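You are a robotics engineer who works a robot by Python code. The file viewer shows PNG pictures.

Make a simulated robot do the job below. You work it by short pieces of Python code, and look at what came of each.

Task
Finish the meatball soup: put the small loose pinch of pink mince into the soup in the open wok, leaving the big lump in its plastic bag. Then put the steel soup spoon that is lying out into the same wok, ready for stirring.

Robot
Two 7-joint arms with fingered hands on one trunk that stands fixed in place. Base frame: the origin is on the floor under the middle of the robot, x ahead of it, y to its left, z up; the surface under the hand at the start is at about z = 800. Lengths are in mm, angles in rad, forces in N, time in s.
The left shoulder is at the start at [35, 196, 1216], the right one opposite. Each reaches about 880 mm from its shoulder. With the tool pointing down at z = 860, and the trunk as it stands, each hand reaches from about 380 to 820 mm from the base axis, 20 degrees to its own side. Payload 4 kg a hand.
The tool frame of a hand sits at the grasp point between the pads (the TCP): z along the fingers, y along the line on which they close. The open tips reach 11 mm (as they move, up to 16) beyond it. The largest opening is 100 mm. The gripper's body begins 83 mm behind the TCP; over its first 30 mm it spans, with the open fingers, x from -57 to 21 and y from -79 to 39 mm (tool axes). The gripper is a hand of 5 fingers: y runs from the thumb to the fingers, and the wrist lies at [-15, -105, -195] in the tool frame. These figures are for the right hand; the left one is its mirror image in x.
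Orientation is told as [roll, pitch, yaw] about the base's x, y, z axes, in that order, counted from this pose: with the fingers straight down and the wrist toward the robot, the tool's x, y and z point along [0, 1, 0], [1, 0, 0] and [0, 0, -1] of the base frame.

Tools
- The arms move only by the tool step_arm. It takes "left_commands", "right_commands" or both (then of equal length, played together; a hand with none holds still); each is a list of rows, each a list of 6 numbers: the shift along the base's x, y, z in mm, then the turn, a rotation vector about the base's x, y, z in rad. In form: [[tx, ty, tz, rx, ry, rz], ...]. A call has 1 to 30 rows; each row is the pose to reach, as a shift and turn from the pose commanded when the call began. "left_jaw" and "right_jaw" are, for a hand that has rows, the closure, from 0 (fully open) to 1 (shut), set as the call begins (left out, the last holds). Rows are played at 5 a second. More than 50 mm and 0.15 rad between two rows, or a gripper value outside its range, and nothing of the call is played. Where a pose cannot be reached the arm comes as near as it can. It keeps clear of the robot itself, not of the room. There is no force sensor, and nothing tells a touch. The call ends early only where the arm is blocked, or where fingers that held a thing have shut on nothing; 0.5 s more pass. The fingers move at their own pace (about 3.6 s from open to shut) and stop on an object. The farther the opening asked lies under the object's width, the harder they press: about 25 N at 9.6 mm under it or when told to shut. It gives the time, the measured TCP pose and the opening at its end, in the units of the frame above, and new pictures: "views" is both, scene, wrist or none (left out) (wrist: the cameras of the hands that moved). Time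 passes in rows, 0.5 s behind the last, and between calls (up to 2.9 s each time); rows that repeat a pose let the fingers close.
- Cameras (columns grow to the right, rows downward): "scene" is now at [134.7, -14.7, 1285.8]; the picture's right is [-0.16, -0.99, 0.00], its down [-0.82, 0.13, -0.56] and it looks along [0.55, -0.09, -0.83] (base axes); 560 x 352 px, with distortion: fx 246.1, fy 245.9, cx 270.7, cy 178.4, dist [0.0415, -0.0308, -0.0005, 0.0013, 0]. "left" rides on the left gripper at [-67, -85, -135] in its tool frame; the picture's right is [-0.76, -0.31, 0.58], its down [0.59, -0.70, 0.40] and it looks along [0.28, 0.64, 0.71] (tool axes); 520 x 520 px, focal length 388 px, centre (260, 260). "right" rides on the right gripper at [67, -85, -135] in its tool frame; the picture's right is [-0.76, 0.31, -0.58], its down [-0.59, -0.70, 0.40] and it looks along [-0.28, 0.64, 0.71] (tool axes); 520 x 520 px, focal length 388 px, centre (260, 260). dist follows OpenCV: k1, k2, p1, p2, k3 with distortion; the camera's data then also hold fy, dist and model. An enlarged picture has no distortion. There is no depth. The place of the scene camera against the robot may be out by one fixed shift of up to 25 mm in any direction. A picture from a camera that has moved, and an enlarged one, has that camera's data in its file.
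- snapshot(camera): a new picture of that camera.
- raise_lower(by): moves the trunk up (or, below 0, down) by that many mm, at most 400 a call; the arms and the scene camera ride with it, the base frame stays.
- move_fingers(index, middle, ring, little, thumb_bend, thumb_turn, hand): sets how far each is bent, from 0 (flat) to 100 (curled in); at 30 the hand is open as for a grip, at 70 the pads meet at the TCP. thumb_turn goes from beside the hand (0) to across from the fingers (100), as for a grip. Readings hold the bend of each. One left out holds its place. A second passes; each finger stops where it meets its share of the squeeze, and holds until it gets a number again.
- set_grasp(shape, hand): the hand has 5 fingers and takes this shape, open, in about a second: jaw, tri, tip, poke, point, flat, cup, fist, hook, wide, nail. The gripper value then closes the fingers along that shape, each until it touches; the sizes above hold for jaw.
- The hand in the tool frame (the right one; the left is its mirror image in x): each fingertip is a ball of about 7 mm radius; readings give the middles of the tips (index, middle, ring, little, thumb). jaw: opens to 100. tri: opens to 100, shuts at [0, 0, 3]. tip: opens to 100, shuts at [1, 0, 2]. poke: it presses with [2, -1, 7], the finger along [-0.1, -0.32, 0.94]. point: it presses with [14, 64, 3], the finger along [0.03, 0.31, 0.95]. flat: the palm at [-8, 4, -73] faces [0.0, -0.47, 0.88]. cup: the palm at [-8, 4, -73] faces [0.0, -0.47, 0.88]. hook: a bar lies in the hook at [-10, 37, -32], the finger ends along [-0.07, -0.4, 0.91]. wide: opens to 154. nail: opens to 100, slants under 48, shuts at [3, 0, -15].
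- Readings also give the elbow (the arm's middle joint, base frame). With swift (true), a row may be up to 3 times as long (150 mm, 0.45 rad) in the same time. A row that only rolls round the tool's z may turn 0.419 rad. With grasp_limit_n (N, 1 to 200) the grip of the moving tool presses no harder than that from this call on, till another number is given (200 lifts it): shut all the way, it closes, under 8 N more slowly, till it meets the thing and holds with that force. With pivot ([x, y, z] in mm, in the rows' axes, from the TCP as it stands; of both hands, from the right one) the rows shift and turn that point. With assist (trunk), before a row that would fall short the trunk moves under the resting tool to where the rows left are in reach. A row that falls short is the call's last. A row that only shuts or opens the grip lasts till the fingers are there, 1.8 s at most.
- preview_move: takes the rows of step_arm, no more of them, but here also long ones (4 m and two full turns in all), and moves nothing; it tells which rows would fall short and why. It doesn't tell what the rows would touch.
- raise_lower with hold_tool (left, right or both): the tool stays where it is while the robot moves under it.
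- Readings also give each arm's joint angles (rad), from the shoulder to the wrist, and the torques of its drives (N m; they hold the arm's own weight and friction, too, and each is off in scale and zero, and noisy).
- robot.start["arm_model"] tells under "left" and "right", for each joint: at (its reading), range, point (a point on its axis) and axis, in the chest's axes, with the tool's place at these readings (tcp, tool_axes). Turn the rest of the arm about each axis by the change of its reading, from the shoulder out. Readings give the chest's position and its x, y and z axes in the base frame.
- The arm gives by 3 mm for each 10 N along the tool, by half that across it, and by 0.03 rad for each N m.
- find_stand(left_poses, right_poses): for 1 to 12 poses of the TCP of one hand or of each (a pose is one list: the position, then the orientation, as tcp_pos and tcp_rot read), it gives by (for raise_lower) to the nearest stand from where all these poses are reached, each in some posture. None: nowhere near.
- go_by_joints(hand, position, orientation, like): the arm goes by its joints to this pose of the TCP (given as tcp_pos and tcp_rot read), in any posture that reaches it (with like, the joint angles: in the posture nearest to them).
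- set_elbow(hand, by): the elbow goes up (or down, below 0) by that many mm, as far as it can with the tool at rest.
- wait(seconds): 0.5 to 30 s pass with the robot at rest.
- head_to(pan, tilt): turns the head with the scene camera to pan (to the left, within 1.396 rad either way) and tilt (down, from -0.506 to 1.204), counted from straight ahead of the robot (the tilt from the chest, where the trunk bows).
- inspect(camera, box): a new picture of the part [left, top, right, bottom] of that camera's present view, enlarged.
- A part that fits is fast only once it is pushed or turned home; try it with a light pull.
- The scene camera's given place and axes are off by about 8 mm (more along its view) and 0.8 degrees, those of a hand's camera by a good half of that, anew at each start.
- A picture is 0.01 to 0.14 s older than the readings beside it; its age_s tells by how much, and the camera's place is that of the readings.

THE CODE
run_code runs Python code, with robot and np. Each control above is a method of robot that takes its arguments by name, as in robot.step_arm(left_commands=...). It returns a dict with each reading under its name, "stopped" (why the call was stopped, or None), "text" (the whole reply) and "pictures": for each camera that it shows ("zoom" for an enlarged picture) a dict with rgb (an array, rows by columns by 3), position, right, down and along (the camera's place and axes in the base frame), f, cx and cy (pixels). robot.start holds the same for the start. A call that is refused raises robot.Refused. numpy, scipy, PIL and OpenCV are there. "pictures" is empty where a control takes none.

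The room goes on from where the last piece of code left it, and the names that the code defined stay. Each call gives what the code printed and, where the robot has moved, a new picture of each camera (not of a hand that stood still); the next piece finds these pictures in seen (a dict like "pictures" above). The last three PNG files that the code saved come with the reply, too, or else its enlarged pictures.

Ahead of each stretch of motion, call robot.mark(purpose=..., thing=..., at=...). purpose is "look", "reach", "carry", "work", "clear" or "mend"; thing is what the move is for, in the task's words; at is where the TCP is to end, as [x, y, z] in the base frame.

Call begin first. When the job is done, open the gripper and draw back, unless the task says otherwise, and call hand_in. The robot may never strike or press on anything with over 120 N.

Request:
begin()

```text
The code runs in /workdir/runs/start0.
time: 0.0
left_tcp_pos: [620.9, 43.2, 1303.8]
left_tcp_rot: [0.0, -0.002, 0.0]
left_width: 99.6
left_shape: jaw
left_bend: [30.0, 30.0, 30.0, 30.0, 30.0, 98.0]
left_fingertips: [[-5.8, 55.7, 0.1], [11.6, 57.3, 4.9], [27.3, 57.2, 0.6], [43.8, 53.2, -20.2], [0.0, -58.2, 2.7]]
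left_joint angles: [1.785, 0.216, -0.885, 1.229, 0.904, -1.88, 0.738]
left_joint torques: [20.46, -0.05, 5.57, 1.45, -0.49, 0.68, 0.09]
left_elbow: [364.4, 249.1, 1290.9]
right_tcp_pos: [377.5, -313.0, 1302.0]
right_tcp_rot: [0.0, 0.001, 0.0]
right_width: 100.0
right_shape: jaw
right_bend: [30.0, 30.0, 30.0, 30.0, 30.0, 98.0]
right_fingertips: [[6.6, 54.9, -0.2], [-10.4, 57.4, 3.8], [-27.9, 57.3, -0.1], [-42.3, 52.5, -21.2], [0.4, -57.6, 2.5]]
right_joint angles: [1.717, 1.199, -0.654, 2.066, 1.587, -2.011, 0.782]
right_joint torques: [10.2, -0.22, 4.14, -2.7, -0.66, 0.54, 0.08]
right_elbow: [173.4, -507.4, 1252.8]
trunk travel left (down, up): [-414.0, 333.0]
chest position: [16.2, -0.8, 1218.5]
chest axes: [[0.9987, 0.0, -0.0516], [0.0, 1.0, 0.0001], [0.0516, -0.0001, 0.9987]]
head pan, tilt: [-0.161, 0.976]
at 0 s; pictures: scene, right, left
```

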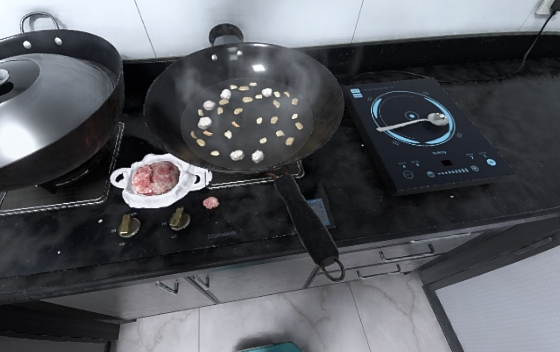

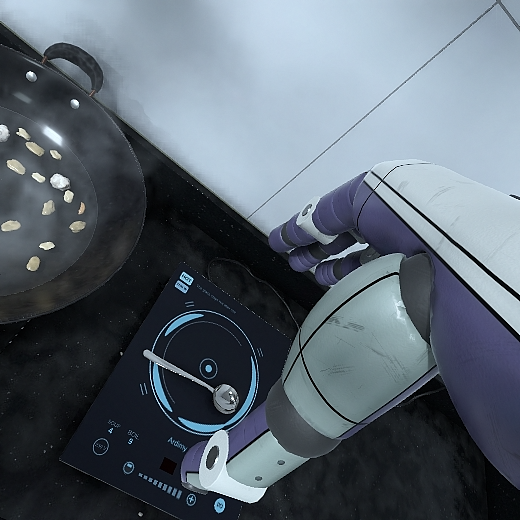

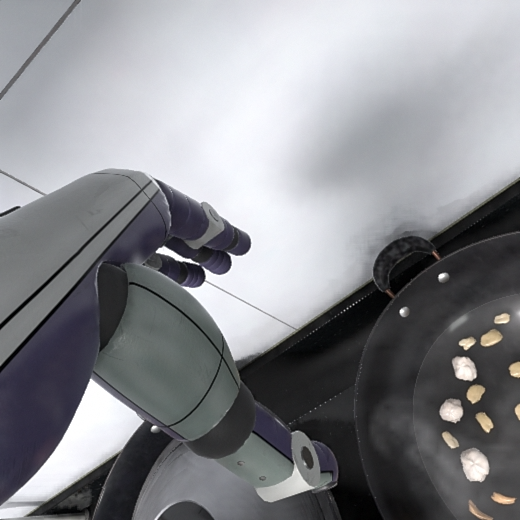

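```python
from PIL import Image
import cv2, json
S=robot.start
print(S.keys())
for k,p in S['pictures'].items():
    print(k,{a:(np.round(b,4).tolist() if a!='rgb' and not isinstance(b,str) else None) for a,b in p.items()})
print(S['arm_model'])
def save(p,name,sc=1):
    im=Image.fromarray(np.asarray(p['rgb']).astype(np.uint8))
    if sc!=1: im=im.resize((int(im.width*sc),int(im.height*sc)),Image.LANCZOS)
    im.save(name)
z1=robot.inspect(camera='scene',box=[160,160,260,240])['pictures']['zoom']
z2=robot.inspect(camera='scene',box=[360,85,470,155])['pictures']['zoom']
z3=robot.inspect(camera='scene',box=[120,10,380,290])['pictures']['zoom']
for z in (z1,z2,z3): print({a:(np.round(b,4).tolist() if a!='rgb' and not isinstance(b,str) else np.shape(b)) for a,b in z.items()})
save(z1,'z1.png');save(z2,'z2.png');save(z3,'z3.png')
```

```text
dict_keys(['stopped', 'text', 'time', 'left_tcp_pos', 'left_tcp_rot', 'left_width', 'left_shape', 'left_bend', 'left_fingertips', 'left_joint angles', 'left_joint torques', 'left_elbow', 'right_tcp_pos', 'right_tcp_rot', 'right_width', 'right_shape', 'right_bend', 'right_fingertips', 'right_joint angles', 'right_joint torques', 'right_elbow', 'trunk travel left (down, up)', 'chest position', 'chest axes', 'head pan, tilt', 'pictures', 'arm_model'])
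scene {'position': [134.7, -14.7, 1285.8], 'right': [-0.1597, -0.9872, 0.0], 'down': [-0.8178, 0.1323, -0.5601], 'along': [0.5529, -0.0894, -0.8285], 'f': 246.1, 'cx': 270.7, 'cy': 178.4, 'fy': 245.9, 'dist': [0.0415, -0.0308, -0.0005, 0.0013, 0.0], 'model': None, 'age_s': 0.094, 'rgb': None}
right {'position': [291.9, -246.4, 1435.9], 'right': [0.3084, -0.7569, 0.5763], 'down': [-0.7035, -0.5892, -0.3974], 'along': [0.6404, -0.2829, -0.7142], 'f': 388.0, 'cx': 260.0, 'cy': 260.0, 'age_s': 0.1, 'rgb': None}
left {'position': [534.9, -23.4, 1439.5], 'right': [-0.3076, -0.7575, -0.5758], 'down': [-0.7034, 0.5886, -0.3986], 'along': [0.6408, 0.2824, -0.7139], 'f': 388.0, 'cx': 260.0, 'cy': 260.0, 'age_s': 0.094, 'rgb': None}
{'left': {'at': [1.78582, 0.21572, -0.88506, 1.22889, 0.90443, -1.88007, 0.7374], 'range': [[-1.15192, 2.96706], [-0.40143, 2.56563], [-2.56563, 2.56563], [0.03491, 2.51327], [-2.86234, 2.86234], [-2.00713, 2.00713], [-3.00197, 3.00197]], 'point': [[19.5, 125.3, 0.3], [19.5, 196.3, 0.3], [117.7, 218.4, 21.8], [347.8, 246.8, 91.8], [409.8, 195.7, 160.7], [484.1, 57.8, 308.5], [519.4, 57.8, 266.4]], 'axis': [[0.0, -1.0, 0.0001], [-0.2137, 0.0001, 0.9769], [-0.9542, -0.2142, -0.2088], [0.2979, -0.6186, -0.727], [-0.3449, 0.6404, -0.6863], [-0.5156, -0.7402, -0.4316], [-0.6421, 0.0003, 0.7666]], 'slides': [False, False, False, False, False, False, False], 'tcp': [599.2, 42.7, 119.2], 'tool_axes': [[0.0002, 1.0, -0.0002], [0.9987, -0.0002, 0.0515], [0.0515, -0.0002, -0.9987]]}, 'right': {'at': [1.71775, 1.19852, -0.65397, 2.06734, 1.58685, -2.0101, 0.78261], 'range': [[-1.15192, 2.96706], [-0.40143, 2.56563], [-2.56563, 2.56563], [0.03491, 2.51327], [-2.86234, 2.86234], [-2.00713, 2.00713], [-3.00197, 3.00197]], 'point': [[19.5, -125.1, 0.3], [19.5, -196.1,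 0.3], [56.5, -292.0, 5.8], [156.5, -509.0, 45.1], [194.7, -466.0, 133.9], [241.9, -328.5, 292.9], [277.2, -328.5, 250.7]], 'axis': [[0.0, -1.0, 0.0001], [0.1468, -0.0001, -0.9892], [0.3598, -0.9315, 0.0535], [-0.8207, -0.2886, 0.4932], [0.219, 0.6384, 0.7379], [0.5409, -0.7088, 0.4527], [0.6419, 0.0001, -0.7668]], 'slides': [False, False, False, False, False, False, False], 'tcp': [356.9, -313.5, 103.5], 'tool_axes': [[-0.0003, 1.0, -0.0001], [0.9987, 0.0003, 0.0511], [0.0511, -0.0001, -0.9987]]}}
{'position': [134.7, -14.7, 1285.8], 'right': [-0.1597, -0.9872, 0.0], 'down': [-0.8178, 0.1323, -0.5601], 'along': [0.5529, -0.0894, -0.8285], 'f': 1077.8, 'cx': 544.4, 'cy': 80.4, 'age_s': 0.094, 'rgb': (350, 560, 3)}
{'position': [134.7, -14.7, 1285.8], 'right': [-0.1597, -0.9872, 0.0], 'down': [-0.8178, 0.1323, -0.5601], 'along': [0.5529, -0.0894, -0.8285], 'f': 1240.0, 'cx': -436.2, 'cy': 465.8, 'age_s': 0.094, 'rgb': (350, 560, 3)}
{'position': [134.7, -14.7, 1285.8], 'right': [-0.1597, -0.9872, 0.0], 'down': [-0.8178, 0.1323, -0.5601], 'along': [0.5529, -0.0894, -0.8285], 'f': 310.6, 'cx': 305.8, 'cy': 209.9, 'age_s': 0.094, 'rgb': (350, 560, 3)}
at 0 s; pictures: z1.png, z2.png, z3.png
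```

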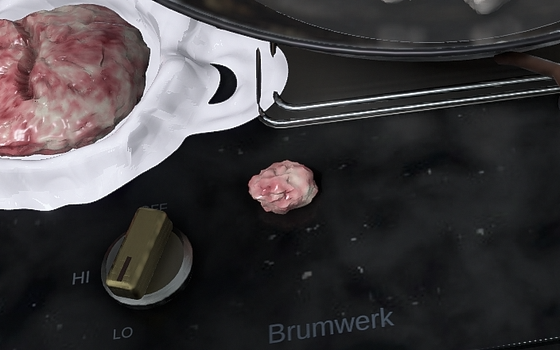

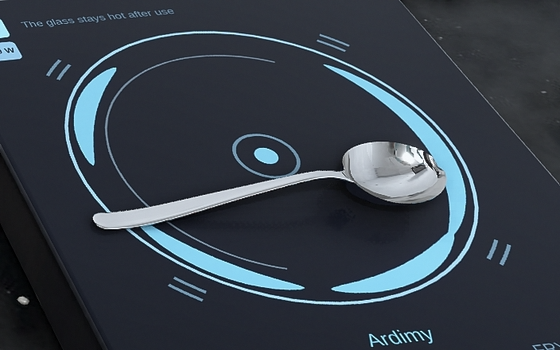

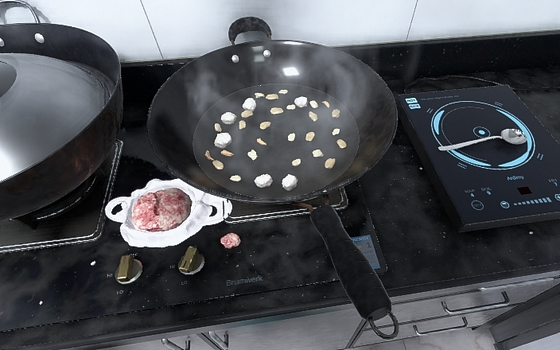

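```python
def ray(p,u,v):
    f=p['f']; fy=p.get('fy',f) or f
    if p.get('dist') is not None:
        K=np.array([[f,0,p['cx']],[0,fy,p['cy']],[0,0,1]])
        x,y=cv2.undistortPoints(np.array([[[u,v]]],float),K,np.array(p['dist'],float))[0,0]
    else:
        x,y=(u-p['cx'])/f,(v-p['cy'])/fy
    d=np.array(p['along'])+x*np.array(p['right'])+y*np.array(p['down'])
    return np.array(p['position'],float),d/np.linalg.norm(d)
def onz(p,u,v,z):
    o,d=ray(p,u,v); return o+d*(z-o[2])/d[2]
def tri(*obs):
    A=np.zeros((3,3));b=np.zeros(3);rs=[ray(*o) for o in obs]
    for o,d in rs:
        M=np.eye(3)-np.outer(d,d);A+=M;b+=M@o
    X=np.linalg.solve(A,b)
    return X,[round(float(np.linalg.norm(np.cross(X-o,d))),1) for o,d in rs]
def proj(p,X):
    X=np.atleast_2d(np.array(X,float))-np.array(p['position'])
    c=np.stack([X@np.array(p['right']),X@np.array(p['down']),X@np.array(p['along'])],1)
    f=p['f']; fy=p.get('fy',f) or f
    K=np.array([[f,0,p['cx']],[0,fy,p['cy']],[0,0,1]])
    d=np.array(p['dist'],float) if p.get('dist') is not None else np.zeros(5)
    return cv2.projectPoints(c.reshape(-1,1,3),np.zeros(3),np.zeros(3),K,d)[0].reshape(-1,2)
np.set_printoptions(precision=2,suppress=True)
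P0=S['pictures']
r1=robot.inspect(camera='right',box=[50,255,310,515])['pictures']['zoom']
r2=robot.inspect(camera='right',box=[0,30,300,330])['pictures']['zoom']
l1=robot.inspect(camera='left',box=[230,220,520,520])['pictures']['zoom']
save(r1,'r1.png',1.7);save(r2,'r2.png',1.7);save(l1,'l1.png',1.7)
print(r1['rgb'].shape)
```

```text
(520, 520, 3)
at 0 s; pictures: r1.png, r2.png, l1.png
```

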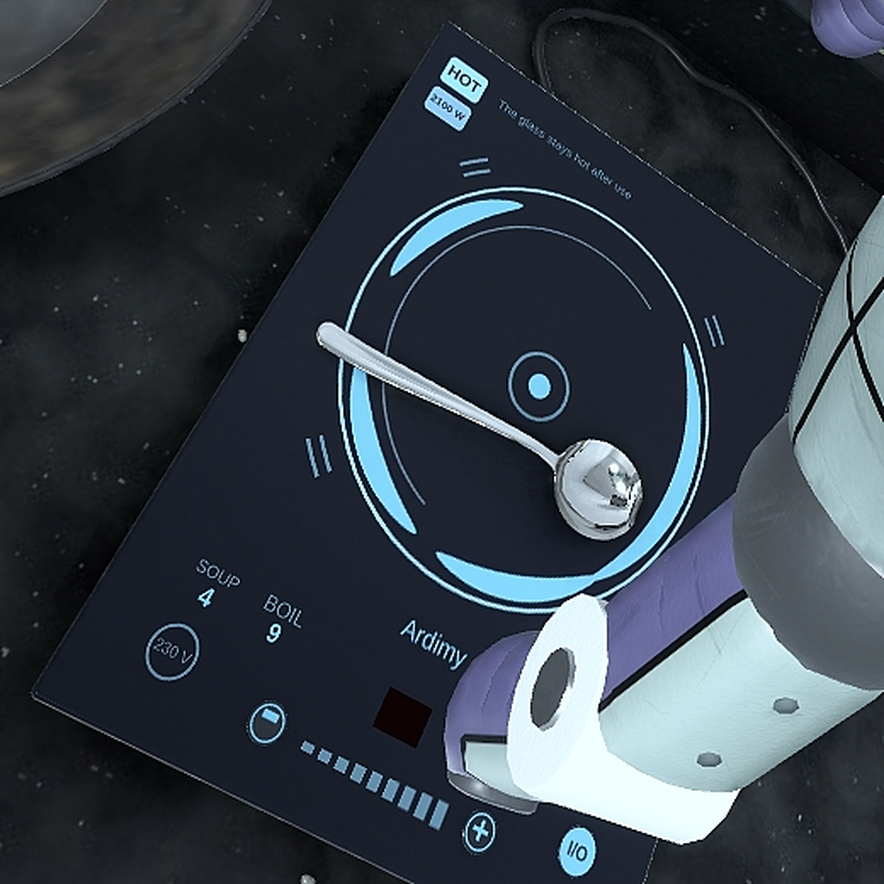

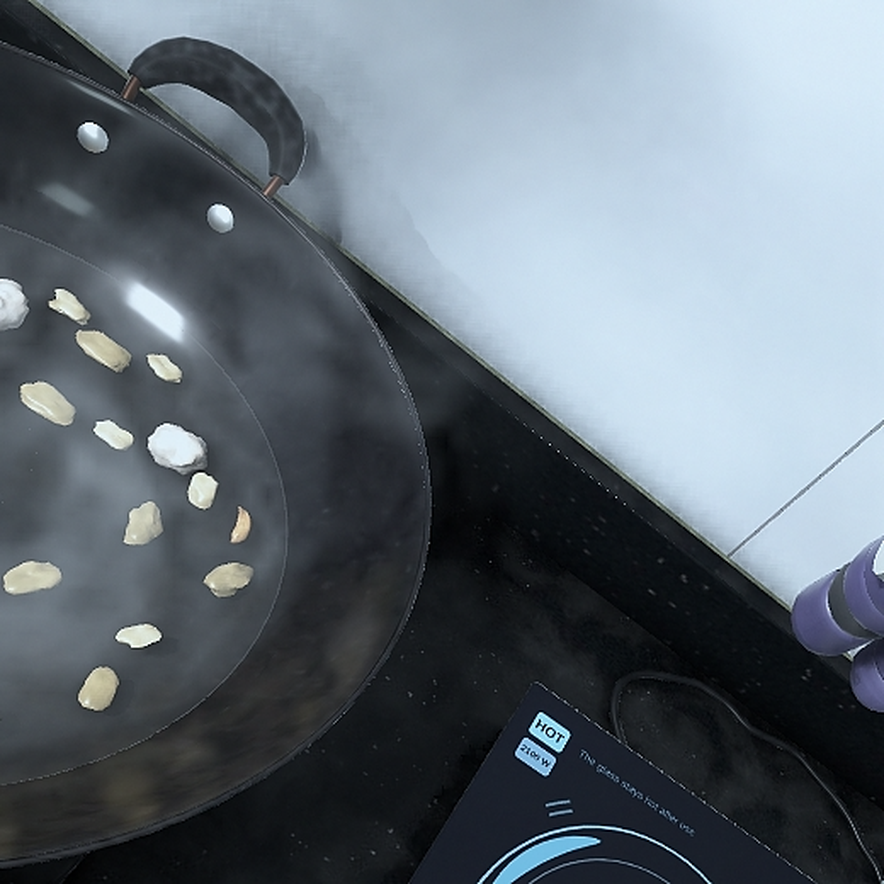

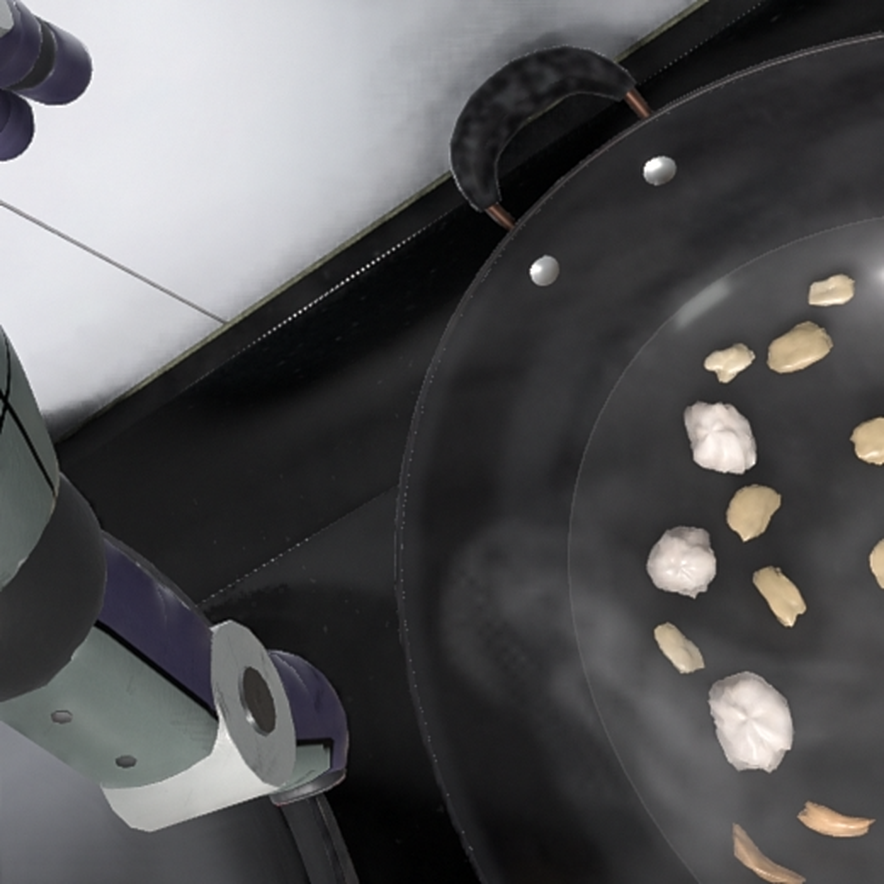

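```python
s1=robot.inspect(camera='scene',box=[330,65,520,205])['pictures']['zoom']
s2=robot.inspect(camera='scene',box=[135,15,355,185])['pictures']['zoom']
s3=robot.inspect(camera='scene',box=[90,140,350,290])['pictures']['zoom']
save(s1,'s1.png',2);save(s2,'s2.png',2);save(s3,'s3.png',2)
```

```text
at 0 s; pictures: s1.png, s2.png, s3.png
```

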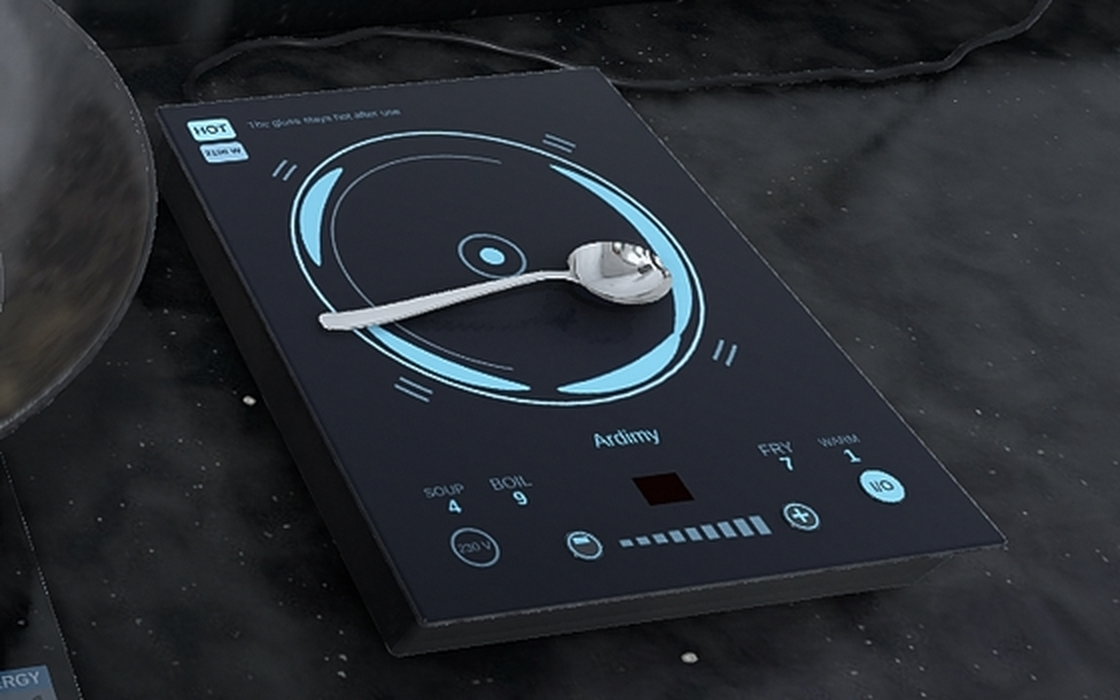

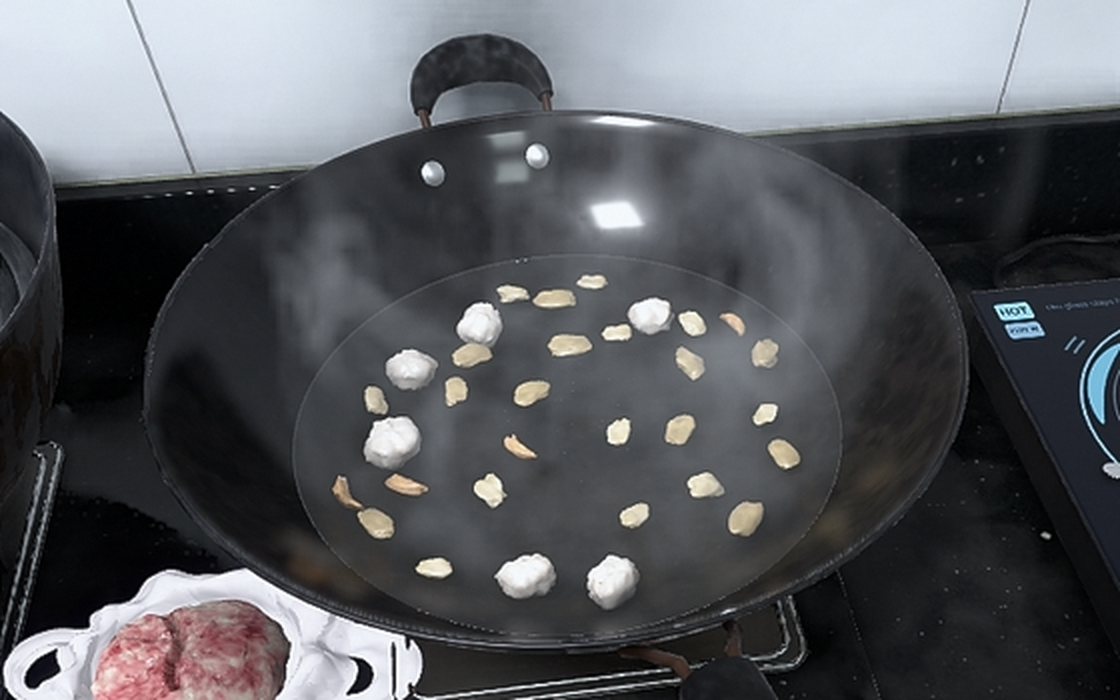

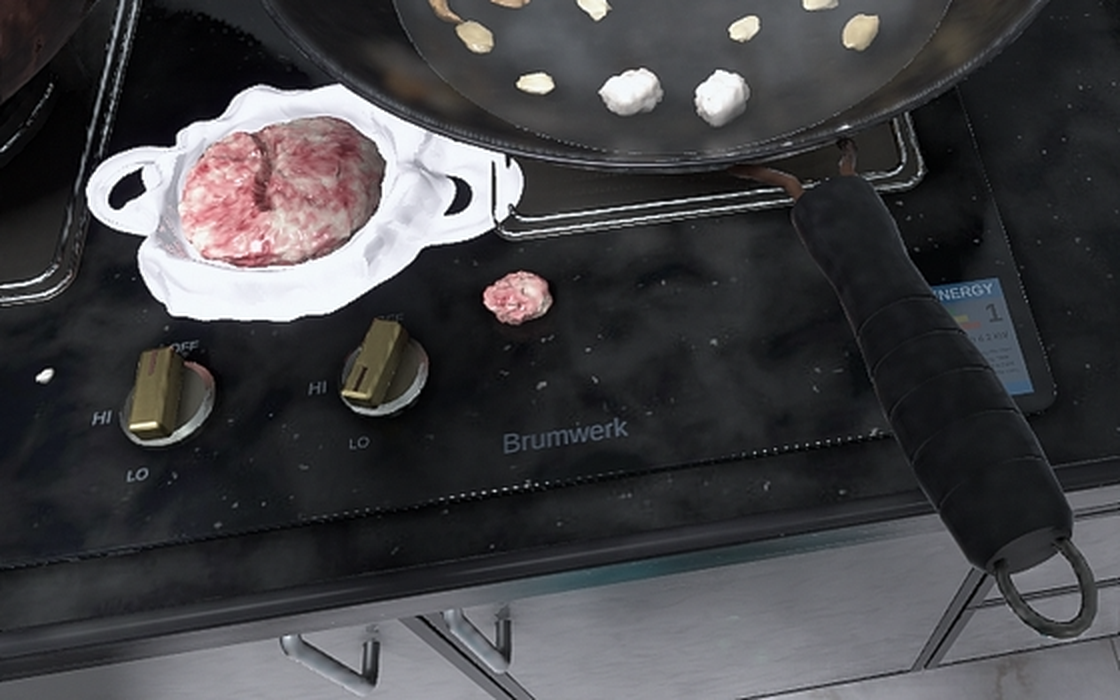

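```python
def O(p,sc): return lambda u,v:(p,u/sc,v/sc)
S1,S2,S3,R1,R2,L1=O(s1,2),O(s2,2),O(s3,2),O(r1,1.7),O(r2,1.7),O(l1,1.7)
M={'rivL':[S2(433,173),R2(93,137),L1(544,270)],'rivR':[S2(537,156),R2(220,218),L1(659,170)],
'A':[S2(512,293),R2(69,306),L1(729,362)],'B':[S2(555,298),R2(103,350),L1(799,347)],'C':[S2(592,282),R2(165,368),L1(831,291)],
'D':[S2(570,345),R2(47,402)],'E':[S2(617,332),R2(113,434)],'F':[S2(692,323),R2(203,491)],'G':[S2(689,363),R2(143,523)],'H':[S2(765,353),R2(229,579)],'I':[S2(765,413),R2(139,636)],'J':[S2(784,453),R2(98,689)],'K':[S2(680,429),R2(32,577)],
'L':[S2(472,355),L1(753,511)],'M':[S2(456,391),L1(779,596)],'N':[S2(375,400),L1(679,648)],'O':[S2(406,485),L1(835,820)],
'dot':[S1(492,256),R1(539,386)],'hot':[S1(211,129),R1(464,78)],'230':[S1(475,547),R1(172,652)],'io':[S1(882,486),R1(577,851)],'plus':[S1(801,516),R1(480,831)],'c1':[S1(421,624),R1(33,695)],'c2':[S1(160,106),R1(447,22)],
'hend':[S1(320,321),R1(319,331)],'neck':[S1(570,275),R1(557,463)],'crumb1':[S1(249,400),R1(242,336)],'crumb2':[S1(689,657),R1(307,880)]}
for k,o in M.items():
    print(k,*tri(*o), tri(*o[1:]) if len(o)==3 else '')
```

```text
rivL [761.8   20.93 927.15] [10.5, 7.1, 3.5] (array([764.89,  17.9 , 918.28]), [0.4, 0.4])
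rivR [772.82 -45.12 926.44] [10.6, 7.1, 3.7] (array([775.39, -49.29, 918.5 ]), [0.4, 0.4])
A [701.13 -18.34 879.43] [11.2, 7.7, 3.7] (array([703.14, -22.2 , 869.88]), [0.6, 0.6])
B [691.9  -44.87 879.23] [11.4, 7.9, 3.8] (array([693.83, -49.13, 869.25]), [0.2, 0.2])
C [705.97 -70.05 878.52] [11.4, 7.9, 3.7] (array([707.64, -74.79, 869.6 ]), [0.8, 0.8])
D [652.89 -45.76 871.95] [8.7, 8.7] 
E [660.82 -76.38 871.4 ] [9.2, 9.2] 
F [ 667.13 -125.21  867.35] [9.4, 9.4] 
G [ 630.32 -116.63  867.03] [9.1, 9.1] 
H [ 632.48 -165.05  866.57] [9.4, 9.4] 
I [ 576.53 -152.97  869.13] [9.7, 9.7] 
J [ 542.5  -156.49  869.25] [9.5, 9.5] 
K [ 570.97 -101.05  869.64] [9.2, 9.2] 
L [642.16  13.1  887.97] [6.4, 6.4] 
M [611.34  23.97 888.38] [6.3, 6.3] 
N [610.92  69.22 888.15] [6.9, 6.9] 
O [541.13  53.6  887.94] [6.5, 6.5] 
dot [ 571.88 -475.19  826.2 ] [9.7, 9.7] 
hot [ 696.08 -360.8   828.35] [9.1, 9.1] 
230 [ 392.88 -376.04  828.71] [10.1, 10.1] 
io [ 397.08 -582.99  826.46] [9.9, 9.9] 
plus [ 386.79 -534.05  826.98] [9.9, 9.9] 
c1 [ 360.54 -337.92  823.91] [10.7, 10.7] 
c2 [ 717.47 -336.24  831.33] [9.1, 9.1] 
hend [ 534.33 -360.53  831.99] [10.5, 10.5] 
neck [ 537.4  -494.1   841.14] [10.5, 10.5] 
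crumb1 [ 533.22 -339.76  777.15] [10.4, 10.4] 
crumb2 [ 349.04 -490.21  773.66] [10.2, 10.2]
at 0 s; pictures: none, as the robot has not moved
```

```python
from scipy.optimize import least_squares
from scipy.spatial.transform import Rotation as Ro
for p in (s1,s2,s3,z1,z2,z3,P0['scene']): p['cam']='scene'
for p in (r1,r2,P0['right']): p['cam']='right'
for p in (l1,P0['left']): p['cam']='left'
CAL={c:np.zeros(6) for c in ('scene','right','left')}
def cor(p,cal=None):
    cal=CAL if cal is None else cal
    c=cal[p['cam']]; R=np.array([p['right'],p['down'],p['along']],float).T
    q=dict(p); q['position']=np.array(p['position'])+R@c[:3]
    R2_=R@Ro.from_rotvec(c[3:]).as_matrix()
    q['right'],q['down'],q['along']=R2_.T
    return q
def pj(p,X):
    if p.get('dist') is not None: return proj(p,X)[0]
    d=X-p['position']; z=d@p['along']
    return np.array([p['cx']+p['f']*(d@p['right'])/z,p['cy']+p['f']*(d@p['down'])/z])
def bundle(M,planes,fixz={}):
    ks=list(M); X0=np.array([tri(*[(cor(o[0]),o[1],o[2]) for o in M[k]])[0] for k in ks])
    cams=['scene','right','left']
    sig={'scene':[14,14,16,.01,.01,.01],'right':[2.5,2.5,4,.005,.005,.005],'left':[2.5,2.5,4,.005,.005,.005]}
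    def res(x):
        cal={c:x[6*i:6*i+6]*np.array(sig[c]) for i,c in enumerate(cams)}
        X=dict(zip(ks,x[18:].reshape(-1,3))); r=list(x[:18]); cache={}
        for k in ks:
            for p,u,v in M[k]:
                if id(p) not in cache: cache[id(p)]=cor(p,cal)
                r+=list((pj(cache[id(p)],X[k])-[u,v])/p['f']/0.0015)
        for pl in planes:
            zs=np.array([X[k][2] for k in pl]); r+=list((zs-zs.mean())/1.0)
        for k,(z,s) in fixz.items(): r.append((X[k][2]-z)/s)
        return np.array(r)
    sol=least_squares(res,np.r_[np.zeros(18),X0.ravel()],loss='soft_l1',f_scale=2)
    x=sol.x
    cal={c:x[6*i:6*i+6]*np.array(sig[c]) for i,c in enumerate(cams)}
    return cal,dict(zip(ks,x[18:].reshape(-1,3))),sol
planes=[list('ABCDEFGHIJKLMNO'),['dot','hot','230','io','plus','c1','c2'],['crumb1','crumb2']]
cal,X,sol=bundle(M,planes)
np.set_printoptions(precision=3)
print(cal,sol.cost,len(sol.fun))
np.set_printoptions(precision=1)
for k in X: print(k,X[k])
CAL=cal
```

```text
{'scene': array([14.383,  6.723, -6.151, -0.006,  0.004, -0.006]), 'right': array([-0.514, -0.282,  0.226,  0.   , -0.001,  0.001]), 'left': array([-0.081, -0.349, -0.197,  0.001, -0.   , -0.   ])} 8.028644521023272 164
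rivL [764.3  17.7 920.2]
rivR [775.  -49.2 920. ]
A [702.9 -22.2 871.7]
B [693.4 -49.1 871.7]
C [707.2 -74.6 871.5]
D [646.4 -52.9 871.8]
E [653.8 -83.6 871.8]
F [ 657.1 -132.4  871.3]
G [ 620.6 -123.9  871.2]
H [ 622.2 -171.8  871.3]
I [ 568.2 -159.9  871.8]
J [ 534.5 -163.4  871.9]
K [ 563.3 -108.4  871.7]
L [646.1   7.1 871.6]
M [614.4  18.3 871.8]
N [614.   64.9 871.7]
O [542.2  48.8 871.6]
dot [ 559.6 -476.3  835.2]
hot [ 683.2 -364.5  835.4]
230 [ 384.  -379.7  835.8]
io [ 387.6 -582.6  835.5]
plus [ 377.6 -534.7  835.6]
c1 [ 351.2 -340.8  834.7]
c2 [ 706.6 -341.2  835.7]
hend [ 523.8 -364.4  838.9]
neck [ 526.4 -495.5  848.8]
crumb1 [ 522.7 -344.2  784.4]
crumb2 [ 339.9 -490.8  784.4]
at 0 s; pictures: none, as the robot has not moved
```

```python
def C(o): return (cor(o[0]),o[1],o[2])
def Z(o,z): return onz(*C(o),z)
def fitcirc(obs,x0):
    obs=[C(o) for o in obs]
    f=lambda x:[np.linalg.norm(onz(*o,x[2])[:2]-x[:2])-x[3] for o in obs]
    s=least_squares(f,x0); return s.x,s.fun
rim=[S2(143,400),S2(160,305),S2(205,245),S2(280,186),S2(425,127),S2(548,110),S2(750,135),S2(900,217),S2(968,350),S2(930,482),S2(840,567),S2(560,652),S2(250,566),
 R2(125,98),R2(268,196),R2(431,500),R2(378,672),R2(80,855),L1(515,229),L1(652,115),L1(398,500),L1(470,850)]
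print('rim',*fitcirc(rim,[570,-50,930,210]))
soup=[S2(293,450),S2(560,255),S2(843,430),S2(380,308),S2(760,305),S2(790,555),S2(350,565),R2(288,530),R2(0,224),R2(200,706),L1(569,560),L1(740,268),L1(696,880)]
print('soup',*fitcirc(soup,[570,-50,870,150]))
for z in (790,800,810):
    print(z,'mince',Z(S3(518,298),z),'l',Z(S3(483,298),z),'r',Z(S3(553,298),z),'t',Z(S3(518,271),z),'b',Z(S3(518,325),z))
for n,o,z in [('knob base',S3(385,375),795),('knob base r',S3(430,370),795),('knobtop far',S3(388,322),820),('knob top near',S3(358,400),820),('tray corner',S3(505,238),795),('tray edge',S3(790,205),795),('bag r',S3(420,255),795),('bag',S3(290,320),795),('bag loop',S3(470,238),795),('hob front',S3(500,488),790),('hob front',S3(880,436),790),('hob right',S3(1055,395),790),('counter front',S3(500,535),783),('handle0',S3(835,195),940),('handle1',S3(1025,545),970),('ring',S3(1060,635),970)]:
    print(n,Z(o,z))
```

```text
rim [577.7 -47.1 942.4 210.8] [-0.   2.4  1.4  0.6 -0.2 -1.2 -0.9  0.7 -0.3 -0.   0.2  1.3 -1.8 -0.3
  0.7  0.4  0.1 -0.2 -0.4 -0.1  0.4 -2.7]
soup [578.1 -46.8 875.  157. ] [ 0.2 -1.   0.3  2.7 -1.8  1.2 -1.9  0.3  0.1  0.6 -0.2 -0.3 -0.2]
790 mince [405.7  61.6 790. ] l [408.5  79.7 790. ] r [402.9  43.5 790. ] t [422.   61.2 790. ] b [389.9  62.  790. ]
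800 mince [400.   59.8 800. ] l [402.8  77.5 800. ] r [397.3  42.1 800. ] t [416.   59.4 800. ] b [384.5  60.2 800. ]
810 mince [394.4  58.  810. ] l [397.1  75.4 810. ] r [391.7  40.7 810. ] t [410.   57.7 810. ] b [379.2  58.4 810. ]
knob base [369.6 126.8 795. ]
knob base r [368.9 104.8 795. ]
knobtop far [385.1 118.7 820. ]
knob top near [346.3 130.7 820. ]
tray corner [440.6  66.7 795. ]
tray edge [438. -88. 795.]
bag r [436.8 111.4 795. ]
bag [407.9 175.9 795. ]
bag loop [443.4  85.3 795. ]
hob front [305.2  72.4 790. ]
hob front [ 302.6 -109.9  790. ]
hob right [ 309.9 -200.4  790. ]
counter front [285.3  74.2 783. ]
handle0 [347.3 -88.3 940. ]
handle1 [ 198.6 -115.   970. ]
ring [ 173.  -117.7  970. ]
at 0 s; pictures: none, as the robot has not moved
```

```python
R0=np.array([[0,1,0],[1,0,0],[0,0,-1]],float).T
def ori(r,p,y): return Ro.from_euler('xyz',[r,p,y],degrees=True)
CMD={'left':[np.array(S['left_tcp_pos'],float),Ro.from_euler('xyz',S['left_tcp_rot'])],'right':[np.array(S['right_tcp_pos'],float),Ro.from_euler('xyz',S['right_tcp_rot'])]}
def rel(h,poses):
    p0,q0=CMD[h]
    return [[float(a) for a in np.r_[np.array(p)-p0,(q*q0.inv()).as_rotvec()]] for p,q in poses]
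def prev(h,poses):
    r=robot.preview_move(**{h+'_commands':rel(h,poses)}); print(r['text']); return r
q=ori(0,-22,-25)
prev('left',[([400,70,1040],ori(0,-5,-20)),([345,90,920],ori(0,-18,-25)),([370,75,850],q),([400,60,805],q),([355,85,870],q),([360,80,985],ori(0,-5,-25)),([480,10,985],ori(0,-5,-25)),([570,-50,900],ori(0,-5,-25))])
prev('right',[([524,-410,950],ori(0,0,0)),([524,-410,830],ori(0,0,0)),([524,-410,1010],ori(0,0,0)),([480,50,1010],ori(25,0,40)),([480,65,895],ori(25,0,40))])
print(robot.find_stand(left_poses=[[400,60,805,0,-0.38,-0.44],[345,90,920,0,-0.3,-0.44],[360,80,985,0,-0.1,-0.44]])['text'])
```

```text
left hand would fall short: row 2, 3, 4, 6, 7 (row 2: joint 4 at its end (1 is at the shoulder); short by 129.0 mm and 0.227 rad; another posture of the arm reaches the last pose; with assist the robot looks for a place from which the rows are in reach)
left fingertips at the last pose, as now bent (base frame): [[617.0, -79.0, 906.0], [626.0, -65.0, 902.0], [634.0, -50.0, 906.0], [634.0, -33.0, 927.0], [517.0, -26.0, 893.0]]
every row is in reach
right fingertips at the last pose, as now bent (base frame): [[519.0, 104.0, 897.0], [529.0, 95.0, 887.0], [540.0, 82.0, 883.0], [551.0, 62.0, 896.0], [435.0, 28.0, 892.0]]
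by: 100.0
at 0 s; pictures: scene
```

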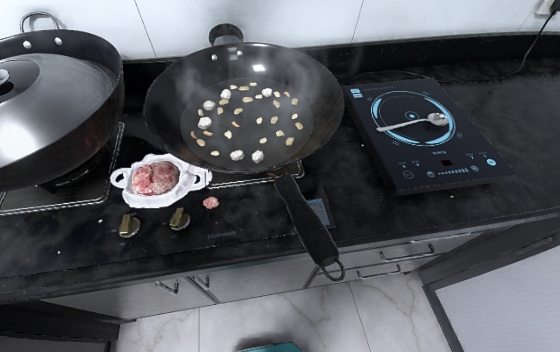

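```python
AM=S['arm_model']
CH=np.array(S['chest position']); CA=np.array(S['chest axes']).T
def fk(h,qj,dz=0):
    m=AM[h]; R=np.eye(3); t=np.zeros(3); pts=[]
    for i in range(7):
        p=np.array(m['point'][i]); a=np.array(m['axis'][i]); pts.append(R@p+t)
        Ri=cv2.Rodrigues(a/np.linalg.norm(a)*(qj[i]-m['at'][i]))[0]
        t=R@(p-Ri@p)+t; R=R@Ri
    c=CH+[0,0,dz]
    return c+CA@(R@np.array(m['tcp'])+t), CA@R@np.array(m['tool_axes']).T, np.array([c+CA@p for p in pts])
def ik(h,pos,q,j0,dz=0):
    Rt=q.as_matrix()@R0; rg=np.array(AM[h]['range'])
    def f(j):
        p,R,_=fk(h,j,dz)
        lim=np.maximum(0,0.25-np.minimum(j-rg[:,0],rg[:,1]-j))
        return np.r_[p-pos,300*Ro.from_matrix(R@Rt.T).as_rotvec(),0.5*(j-j0),5*lim]
    s=least_squares(f,np.clip(j0,rg[:,0]+1e-3,rg[:,1]-1e-3),bounds=(rg[:,0],rg[:,1]),max_nfev=60)
    return s.x,np.linalg.norm(s.fun[:6])
np.set_printoptions(precision=2)
for j4 in (2.513,2.3,2.0,1.0,0.3):
    j=np.array(AM['left']['at']); j[3]=j4; _,_,pts=fk('left',j); print(j4,np.linalg.norm(pts[5]-pts[1]))
print(fk('left',np.array(S['left_joint angles'])))
path=[([520,55,1200],ori(0,-5,-10)),([400,70,1040],ori(0,-5,-20)),([345,90,920],ori(0,-15,-25)),([370,75,850],q),([400,60,805],q),([355,85,870],q),([360,80,985],ori(0,-5,-25)),([480,10,985],ori(0,-5,-25)),([570,-50,900],ori(0,-5,-25))]
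for dz in (100,160,220):
    j=np.array(S['left_joint angles']); print(dz)
    for p,o in path:
        j,e=ik('left',np.array(p),o,j,dz); print(p,j,round(e,1),fk('left',j,dz)[2][3].round())
    j=np.array(S['right_joint angles'])
    for p,o in [([480,-380,1100],ori(0,0,0)),([524,-410,840],ori(0,0,0)),([524,-300,1010],ori(0,0,10)),([480,50,1010],ori(25,0,40)),([480,65,895],ori(25,0,40))]:
        j,e=ik('right',np.array(p),o,j,dz); print('R',p,j,round(e,1),fk('right',j,dz)[2][3].round())
```

```text
2.513 263.0259603737753
2.3 325.95263116245974
2.0 408.32583768311474
1.0 608.4451015751977
0.3 661.6505354464209
(array([ 620.94,   42.06, 1306.22]), array([[-0.,  1., -0.],
       [ 1.,  0., -0.],
       [-0., -0., -1.]]), array([[  35.69,  124.5 , 1217.81],
       [  35.69,  195.5 , 1217.81],
       [ 134.88,  217.63, 1234.14],
       [ 368.33,  246.09, 1291.99],
       [ 433.86,  195.  , 1357.55],
       [ 515.83,   57.11, 1501.26],
       [ 548.89,   57.13, 1457.38]]))
100
[520, 55, 1200] [ 1.27  0.56 -0.94  2.08  0.81 -1.74  0.98] 0.0 [ 326.  358. 1230.]
[400, 70, 1040] [ 0.87  0.83 -1.14  2.46  0.49 -1.48  1.05] 0.0 [ 229.  430. 1155.]
[345, 90, 920] [ 0.47  1.01 -1.32  2.4  -0.2  -1.01  1.2 ] 0.0 [ 127.  470. 1131.]
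[370, 75, 850] [ 0.35  0.89 -1.31  2.12 -0.53 -0.81  1.37] 0.0 [ 114.  443. 1091.]
[400, 60, 805] [ 0.37  0.77 -1.31  1.9  -0.57 -0.72  1.41] 0.0 [ 127.  413. 1066.]
[355, 85, 870] [ 0.34  0.95 -1.31  2.21 -0.53 -0.84  1.37] 0.0 [ 106.  458. 1106.]
[360, 80, 985] [ 0.74  0.94 -1.25  2.49  0.31 -1.3   1.04] 0.0 [ 186.  455. 1148.]
[480, 10, 985] [ 0.92  0.62 -1.23  2.07  0.46 -1.26  0.91] 0.0 [ 267.  372. 1134.]
[570, -50, 900] [ 0.93  0.34 -1.29  1.52  0.42 -0.99  0.81] 0.0 [ 297.  283. 1111.]
R [480, -380, 1100] [ 1.14  1.49 -1.13  2.06  1.13 -1.01  0.67] 0.0 [  90. -537. 1304.]
R [524, -410, 840] [ 0.76  1.14 -1.26  1.48  0.79 -0.5   0.71] 0.0 [ 153. -497. 1195.]
R [524, -300, 1010] [ 1.    1.22 -1.17  1.93  0.94 -0.93  0.65] 0.0 [ 161. -509. 1243.]
R [480, 50, 1010] [ 1.07  0.59 -1.26  1.8   1.21 -0.89  0.54] 0.0 [ 297. -364. 1168.]
R [480, 65, 895] [ 0.93  0.5  -1.34  1.57  1.14 -0.7   0.41] 0.0 [ 283. -334. 1120.]
160
[520, 55, 1200] [ 1.17  0.6  -1.02  2.1   0.7  -1.64  1.01] 0.0 [ 310.  369. 1262.]
[400, 70, 1040] [ 0.78  0.84 -1.24  2.37  0.32 -1.34  1.07] 0.0 [ 209.  432. 1197.]
[345, 90, 920] [ 0.41  0.95 -1.36  2.23 -0.34 -0.9   1.28] 0.0 [ 120.  458. 1172.]
[370, 75, 850] [ 0.31  0.81 -1.32  1.91 -0.7  -0.71  1.51] 0.0 [ 108.  424. 1130.]
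[400, 60, 805] [ 0.33  0.68 -1.31  1.68 -0.76 -0.61  1.58] 0.0 [ 121.  388. 1105.]
[355, 85, 870] [ 0.29  0.87 -1.33  2.01 -0.69 -0.75  1.5 ] 0.0 [ 100.  440. 1144.]
[360, 80, 985] [ 0.66  0.92 -1.35  2.37  0.15 -1.16  1.08] 0.0 [ 174.  452. 1193.]
[480, 10, 985] [ 0.86  0.62 -1.31  1.97  0.35 -1.13  0.95] 0.0 [ 256.  370. 1178.]
[570, -50, 900] [ 0.89  0.3  -1.35  1.36  0.36 -0.84  0.85] 0.0 [ 289.  270. 1157.]
R [480, -380, 1100] [ 1.03  1.47 -1.19  2.03  1.   -0.88  0.75] 0.0 [  95. -535. 1351.]
R [524, -410, 840] [ 0.71  1.03 -1.28  1.3   0.74 -0.39  0.72] 0.0 [ 166. -475. 1222.]
R [524, -300, 1010] [ 0.92  1.17 -1.21  1.85  0.83 -0.81  0.69] 0.0 [ 164. -502. 1282.]
R [480, 50, 1010] [ 0.97  0.56 -1.28  1.7   1.16 -0.81  0.46] 0.0 [ 284. -355. 1199.]
R [480, 65, 895] [ 0.84  0.44 -1.34  1.41  1.18 -0.62  0.26] 0.0 [ 271. -315. 1155.]
220
[520, 55, 1200] [ 1.07  0.63 -1.1   2.09  0.59 -1.52  1.03] 0.0 [ 293.  376. 1297.]
[400, 70, 1040] [ 0.7   0.83 -1.31  2.25  0.18 -1.21  1.1 ] 0.0 [ 195.  429. 1240.]
[345, 90, 920] [ 0.36  0.88 -1.38  2.03 -0.48 -0.79  1.38] 0.0 [ 113.  441. 1209.]
[370, 75, 850] [ 0.27  0.71 -1.32  1.69 -0.89 -0.62  1.69] 0.0 [ 103.  398. 1167.]
[400, 60, 805] [ 0.3   0.57 -1.31  1.43 -1.02 -0.53  1.83] 0.0 [ 118.  356. 1144.]
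[355, 85, 870] [ 0.26  0.78 -1.35  1.79 -0.87 -0.67  1.67] 0.0 [  98.  417. 1181.]
[360, 80, 985] [ 0.64  0.89 -1.46  2.21  0.02 -1.03  1.16] 0.0 [ 172.  444. 1241.]
[480, 10, 985] [ 0.84  0.59 -1.42  1.84  0.25 -0.99  1.03] 0.0 [ 252.  362. 1228.]
[570, -50, 900] [ 0.87  0.24 -1.45  1.16  0.3  -0.67  0.93] 0.0 [ 287.  248. 1208.]
R [480, -380, 1100] [ 0.9   1.41 -1.21  1.96  0.85 -0.78  0.82] 0.0 [ 104. -531. 1392.]
R [524, -410, 840] [ 0.69  0.89 -1.34  1.06  0.77 -0.25  0.68] 0.0 [ 185. -444. 1250.]
R [524, -300, 1010] [ 0.86  1.11 -1.28  1.74  0.72 -0.7   0.74] 0.0 [ 171. -491. 1320.]
R [480, 50, 1010] [ 0.91  0.53 -1.34  1.58  1.17 -0.69  0.36] 0.0 [ 277. -344. 1241.]
R [480, 65, 895] [ 0.79  0.36 -1.36  1.21  1.3  -0.52  0.04] 0.0 [ 263. -288. 1196.]
at 0 s; pictures: none, as the robot has not moved
```

```python
robot.mark(purpose='reach',thing='small loose pinch of pink mince',at=[400,60,805])
r=robot.raise_lower(by=150,hold_tool='both'); print(r['text'])
def zoom(cam,box,name=None,sc=2):
    p=robot.inspect(camera=cam,box=[int(b) for b in box])['pictures']['zoom']; p['cam']=cam
    if name: save(p,name,sc)
    return p
def snap(cam,name=None,sc=1):
    p=robot.snapshot(camera=cam)['pictures'][cam]; p['cam']=cam
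    if name: save(p,name,sc)
    return p
sc1=snap('scene')
u,v=proj(cor(sc1),[400,60,800])[0]; print(u,v)
t1=zoom('scene',[u-60,v-28,u+35,v+32],'t1.png')
t2=zoom('scene',[u-90,v-50,u+130,v+80],'t2.png')
```

```text
time: 2.7
left_tcp_pos: [621.5, 42.5, 1305.1]
left_tcp_rot: [0.0, -0.002, 0.0]
left_width: 99.6
left_shape: jaw
left_bend: [30.0, 30.0, 30.0, 30.0, 30.0, 98.0]
left_fingertips: [[-5.8, 55.7, 0.1], [11.6, 57.3, 4.9], [27.3, 57.2, 0.6], [43.8, 53.2, -20.2], [0.0, -58.2, 2.7]]
left_joint angles: [1.454, 0.326, -0.969, 1.478, 0.813, -1.731, 0.859]
left_joint torques: [20.59, 0.03, 6.7, 2.1, -0.5, 0.66, 0.12]
left_elbow: [355.5, 281.4, 1340.6]
right_tcp_pos: [378.9, -314.1, 1300.6]
right_tcp_rot: [0.0, 0.002, 0.0]
right_width: 100.0
right_shape: jaw
right_bend: [30.0, 30.0, 30.0, 30.0, 30.0, 98.0]
right_fingertips: [[6.6, 54.9, -0.2], [-10.4, 57.4, 3.8], [-27.9, 57.3, -0.1], [-42.3, 52.5, -21.2], [0.4, -57.6, 2.5]]
right_joint angles: [1.34, 1.524, -0.836, 2.349, 1.44, -1.491, 0.817]
right_joint torques: [8.38, 4.14, 6.26, -1.85, -0.63, 0.56, 0.15]
right_elbow: [65.7, -536.7, 1376.4]
trunk travel left (down, up): [-564.0, 183.0]
chest position: [2.7, -0.5, 1365.8]
chest axes: [[1.0, 0.0, -0.0093], [0.0, 1.0, 0.0001], [0.0093, -0.0001, 1.0]]
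head pan, tilt: [-0.161, 0.976]
221.33005748463881 223.72648346887587
at 3 s; pictures: scene, t1.png, t2.png
```

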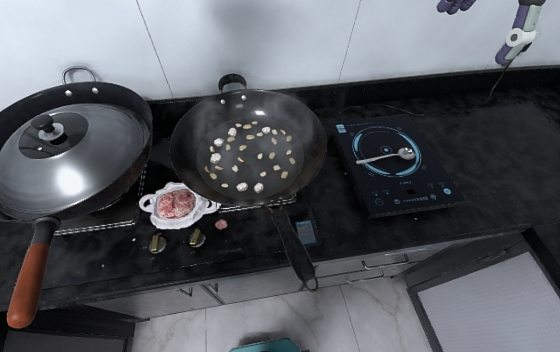

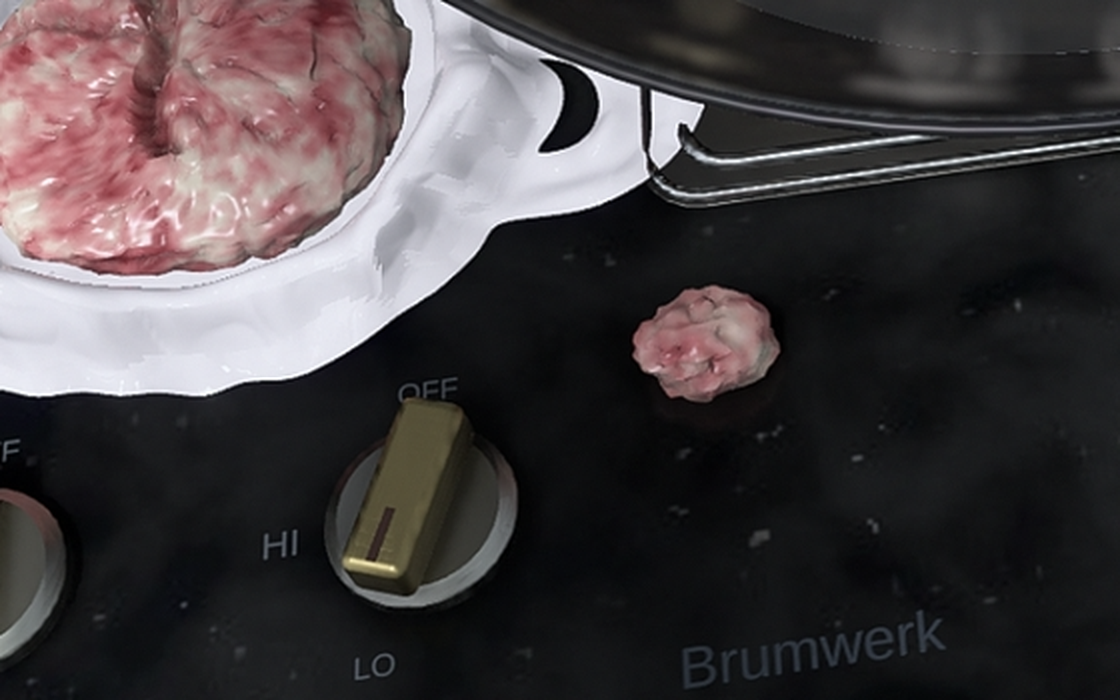

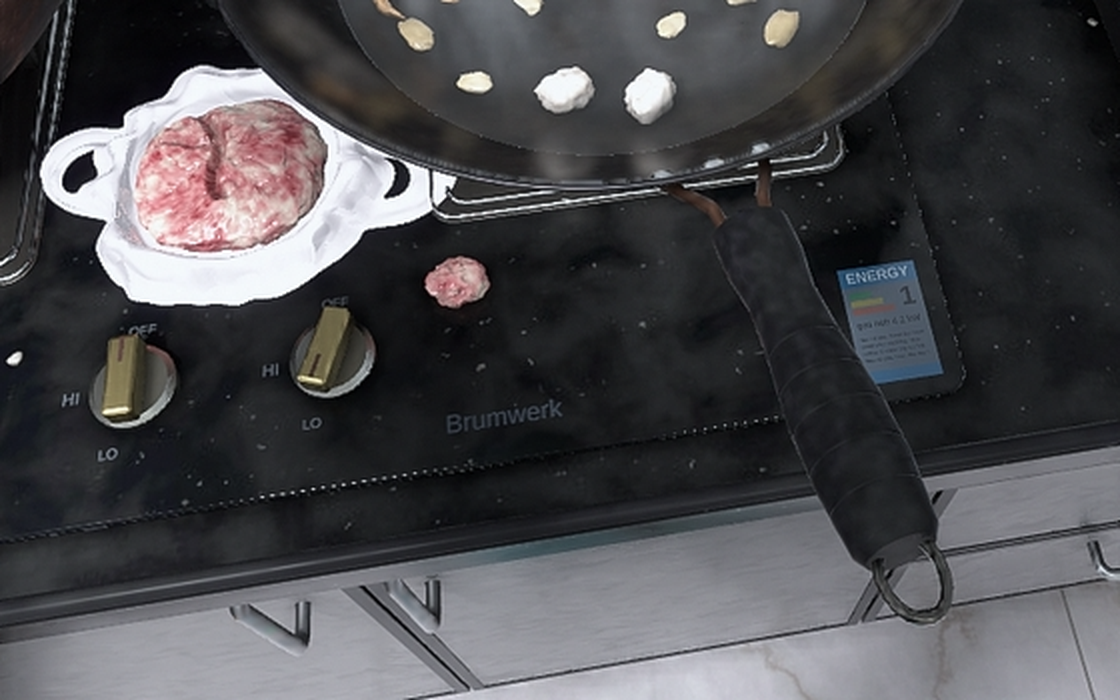

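```python
T1,T2,Z1=O(t1,2),O(t2,2),O(z1,1)
def TR(*o): return tri(*[C(a) for a in o])
N={'mince':[Z1(283,186),T1(706,343)],'LO':[Z1(123,333),T1(375,666)],'HI':[Z1(81,278),T1(281,545)],'k':[S3(628,432),T1(944,643)],'B':[S3(504,454),T1(685,688)],
'crumb':[S3(45,376),T2(14,358)],'one':[S3(996,313),T2(910,296)],'ring':[S3(1062,632),T2(929,619)],'ringL':[S3(1000,562),T2(878,561)],'ringR':[S3(1060,540),T2(925,545)],
'wireL':[S3(799,198),T2(721,224)],'wireR':[S3(849,174),T2(764,206)],'mb1':[S3(631,91),T2(565,89)],'mb2':[S3(722,97),T2(650,95)],'g':[S3(536,83),T2(475,82)],'g2':[S3(860,32),T2(780,28)],'mark':[Z1(121,280),T1(372,560)]}
for k,o in N.items(): print(k,*TR(*o))
t3=zoom('scene',[0,60,200,340],'t3.png')
for z in (930,960,990,1020): print(z,onz(cor(sc1),44,225,z),onz(cor(sc1),18,320,z))
```

```text
mince [390.1   57.22 818.14] [0.6, 0.6]
LO [331.61 134.86 803.9 ] [0.7, 0.7]
HI [362.38 155.99 804.52] [0.6, 0.6]
k [313.79   9.71 813.69] [0.8, 0.8]
B [315.89  67.85 803.97] [0.4, 0.4]
crumb [391.09 288.68 800.95] [0.6, 0.6]
one [ 346.32 -175.49  816.04] [0.1, 0.1]
ring [ 169.63 -112.32  991.79] [0.6, 0.6]
ringL [ 186.91  -97.87 1004.91] [0.2, 0.2]
ringR [ 188.1  -112.7  1012.11] [0.4, 0.4]
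wireL [332.11 -70.82 964.63] [0.0, 0.0]
wireR [331.49 -88.26 976.94] [0.1, 0.1]
mb1 [459.38 -11.41 882.01] [0.4, 0.4]
mb2 [448.74 -54.47 882.4 ] [0.5, 0.5]
g [469.46  33.83 884.16] [0.6, 0.6]
g2 [ 478.31 -128.33  884.32] [0.6, 0.6]
mark [346.72 129.37 828.05] [1.0, 1.0]
930 [397.26 420.98 930.  ] [210.43 410.9  930.  ]
960 [380.19 394.47 960.  ] [204.39 384.99 960.  ]
990 [363.11 367.95 990.  ] [198.36 359.07 990.  ]
1020 [ 346.03  341.44 1020.  ] [ 192.33  333.15 1020.  ]
at 3 s; pictures: t3.png
```

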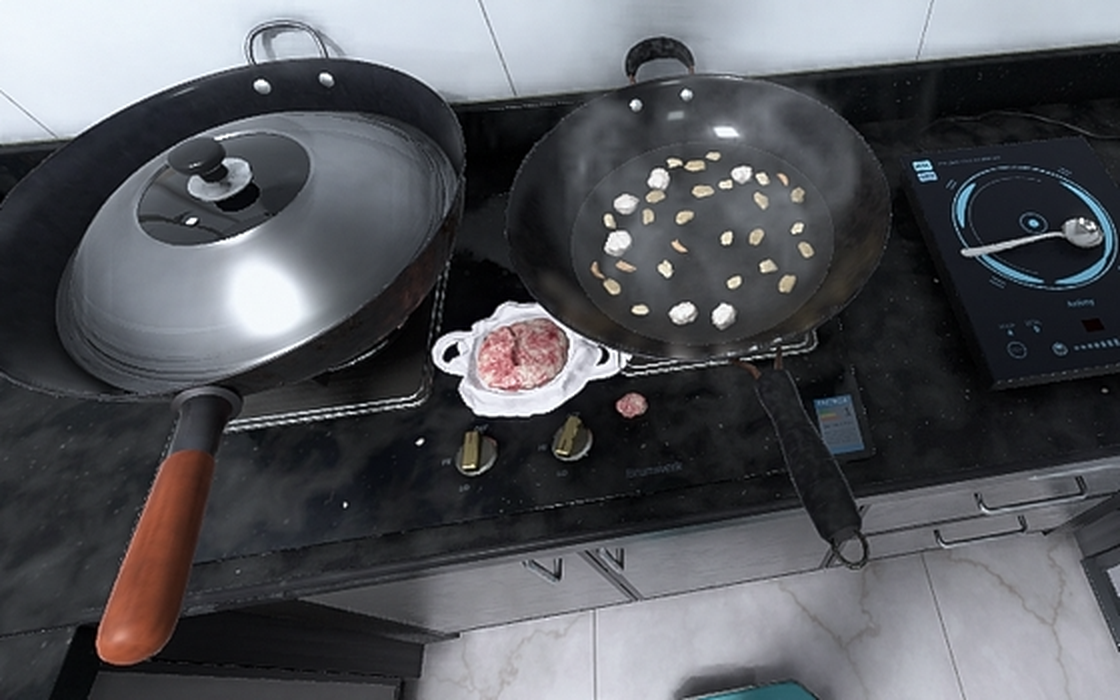

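```python
T3=O(t3,2)
t4=zoom('scene',[0,60,165,240],'t4.png')
t5=zoom('scene',[320,100,480,225],'t5.png')
save(P0['scene'],'sc0.png',2)
```

```text
at 3 s; pictures: t4.png, t5.png, sc0.png
```

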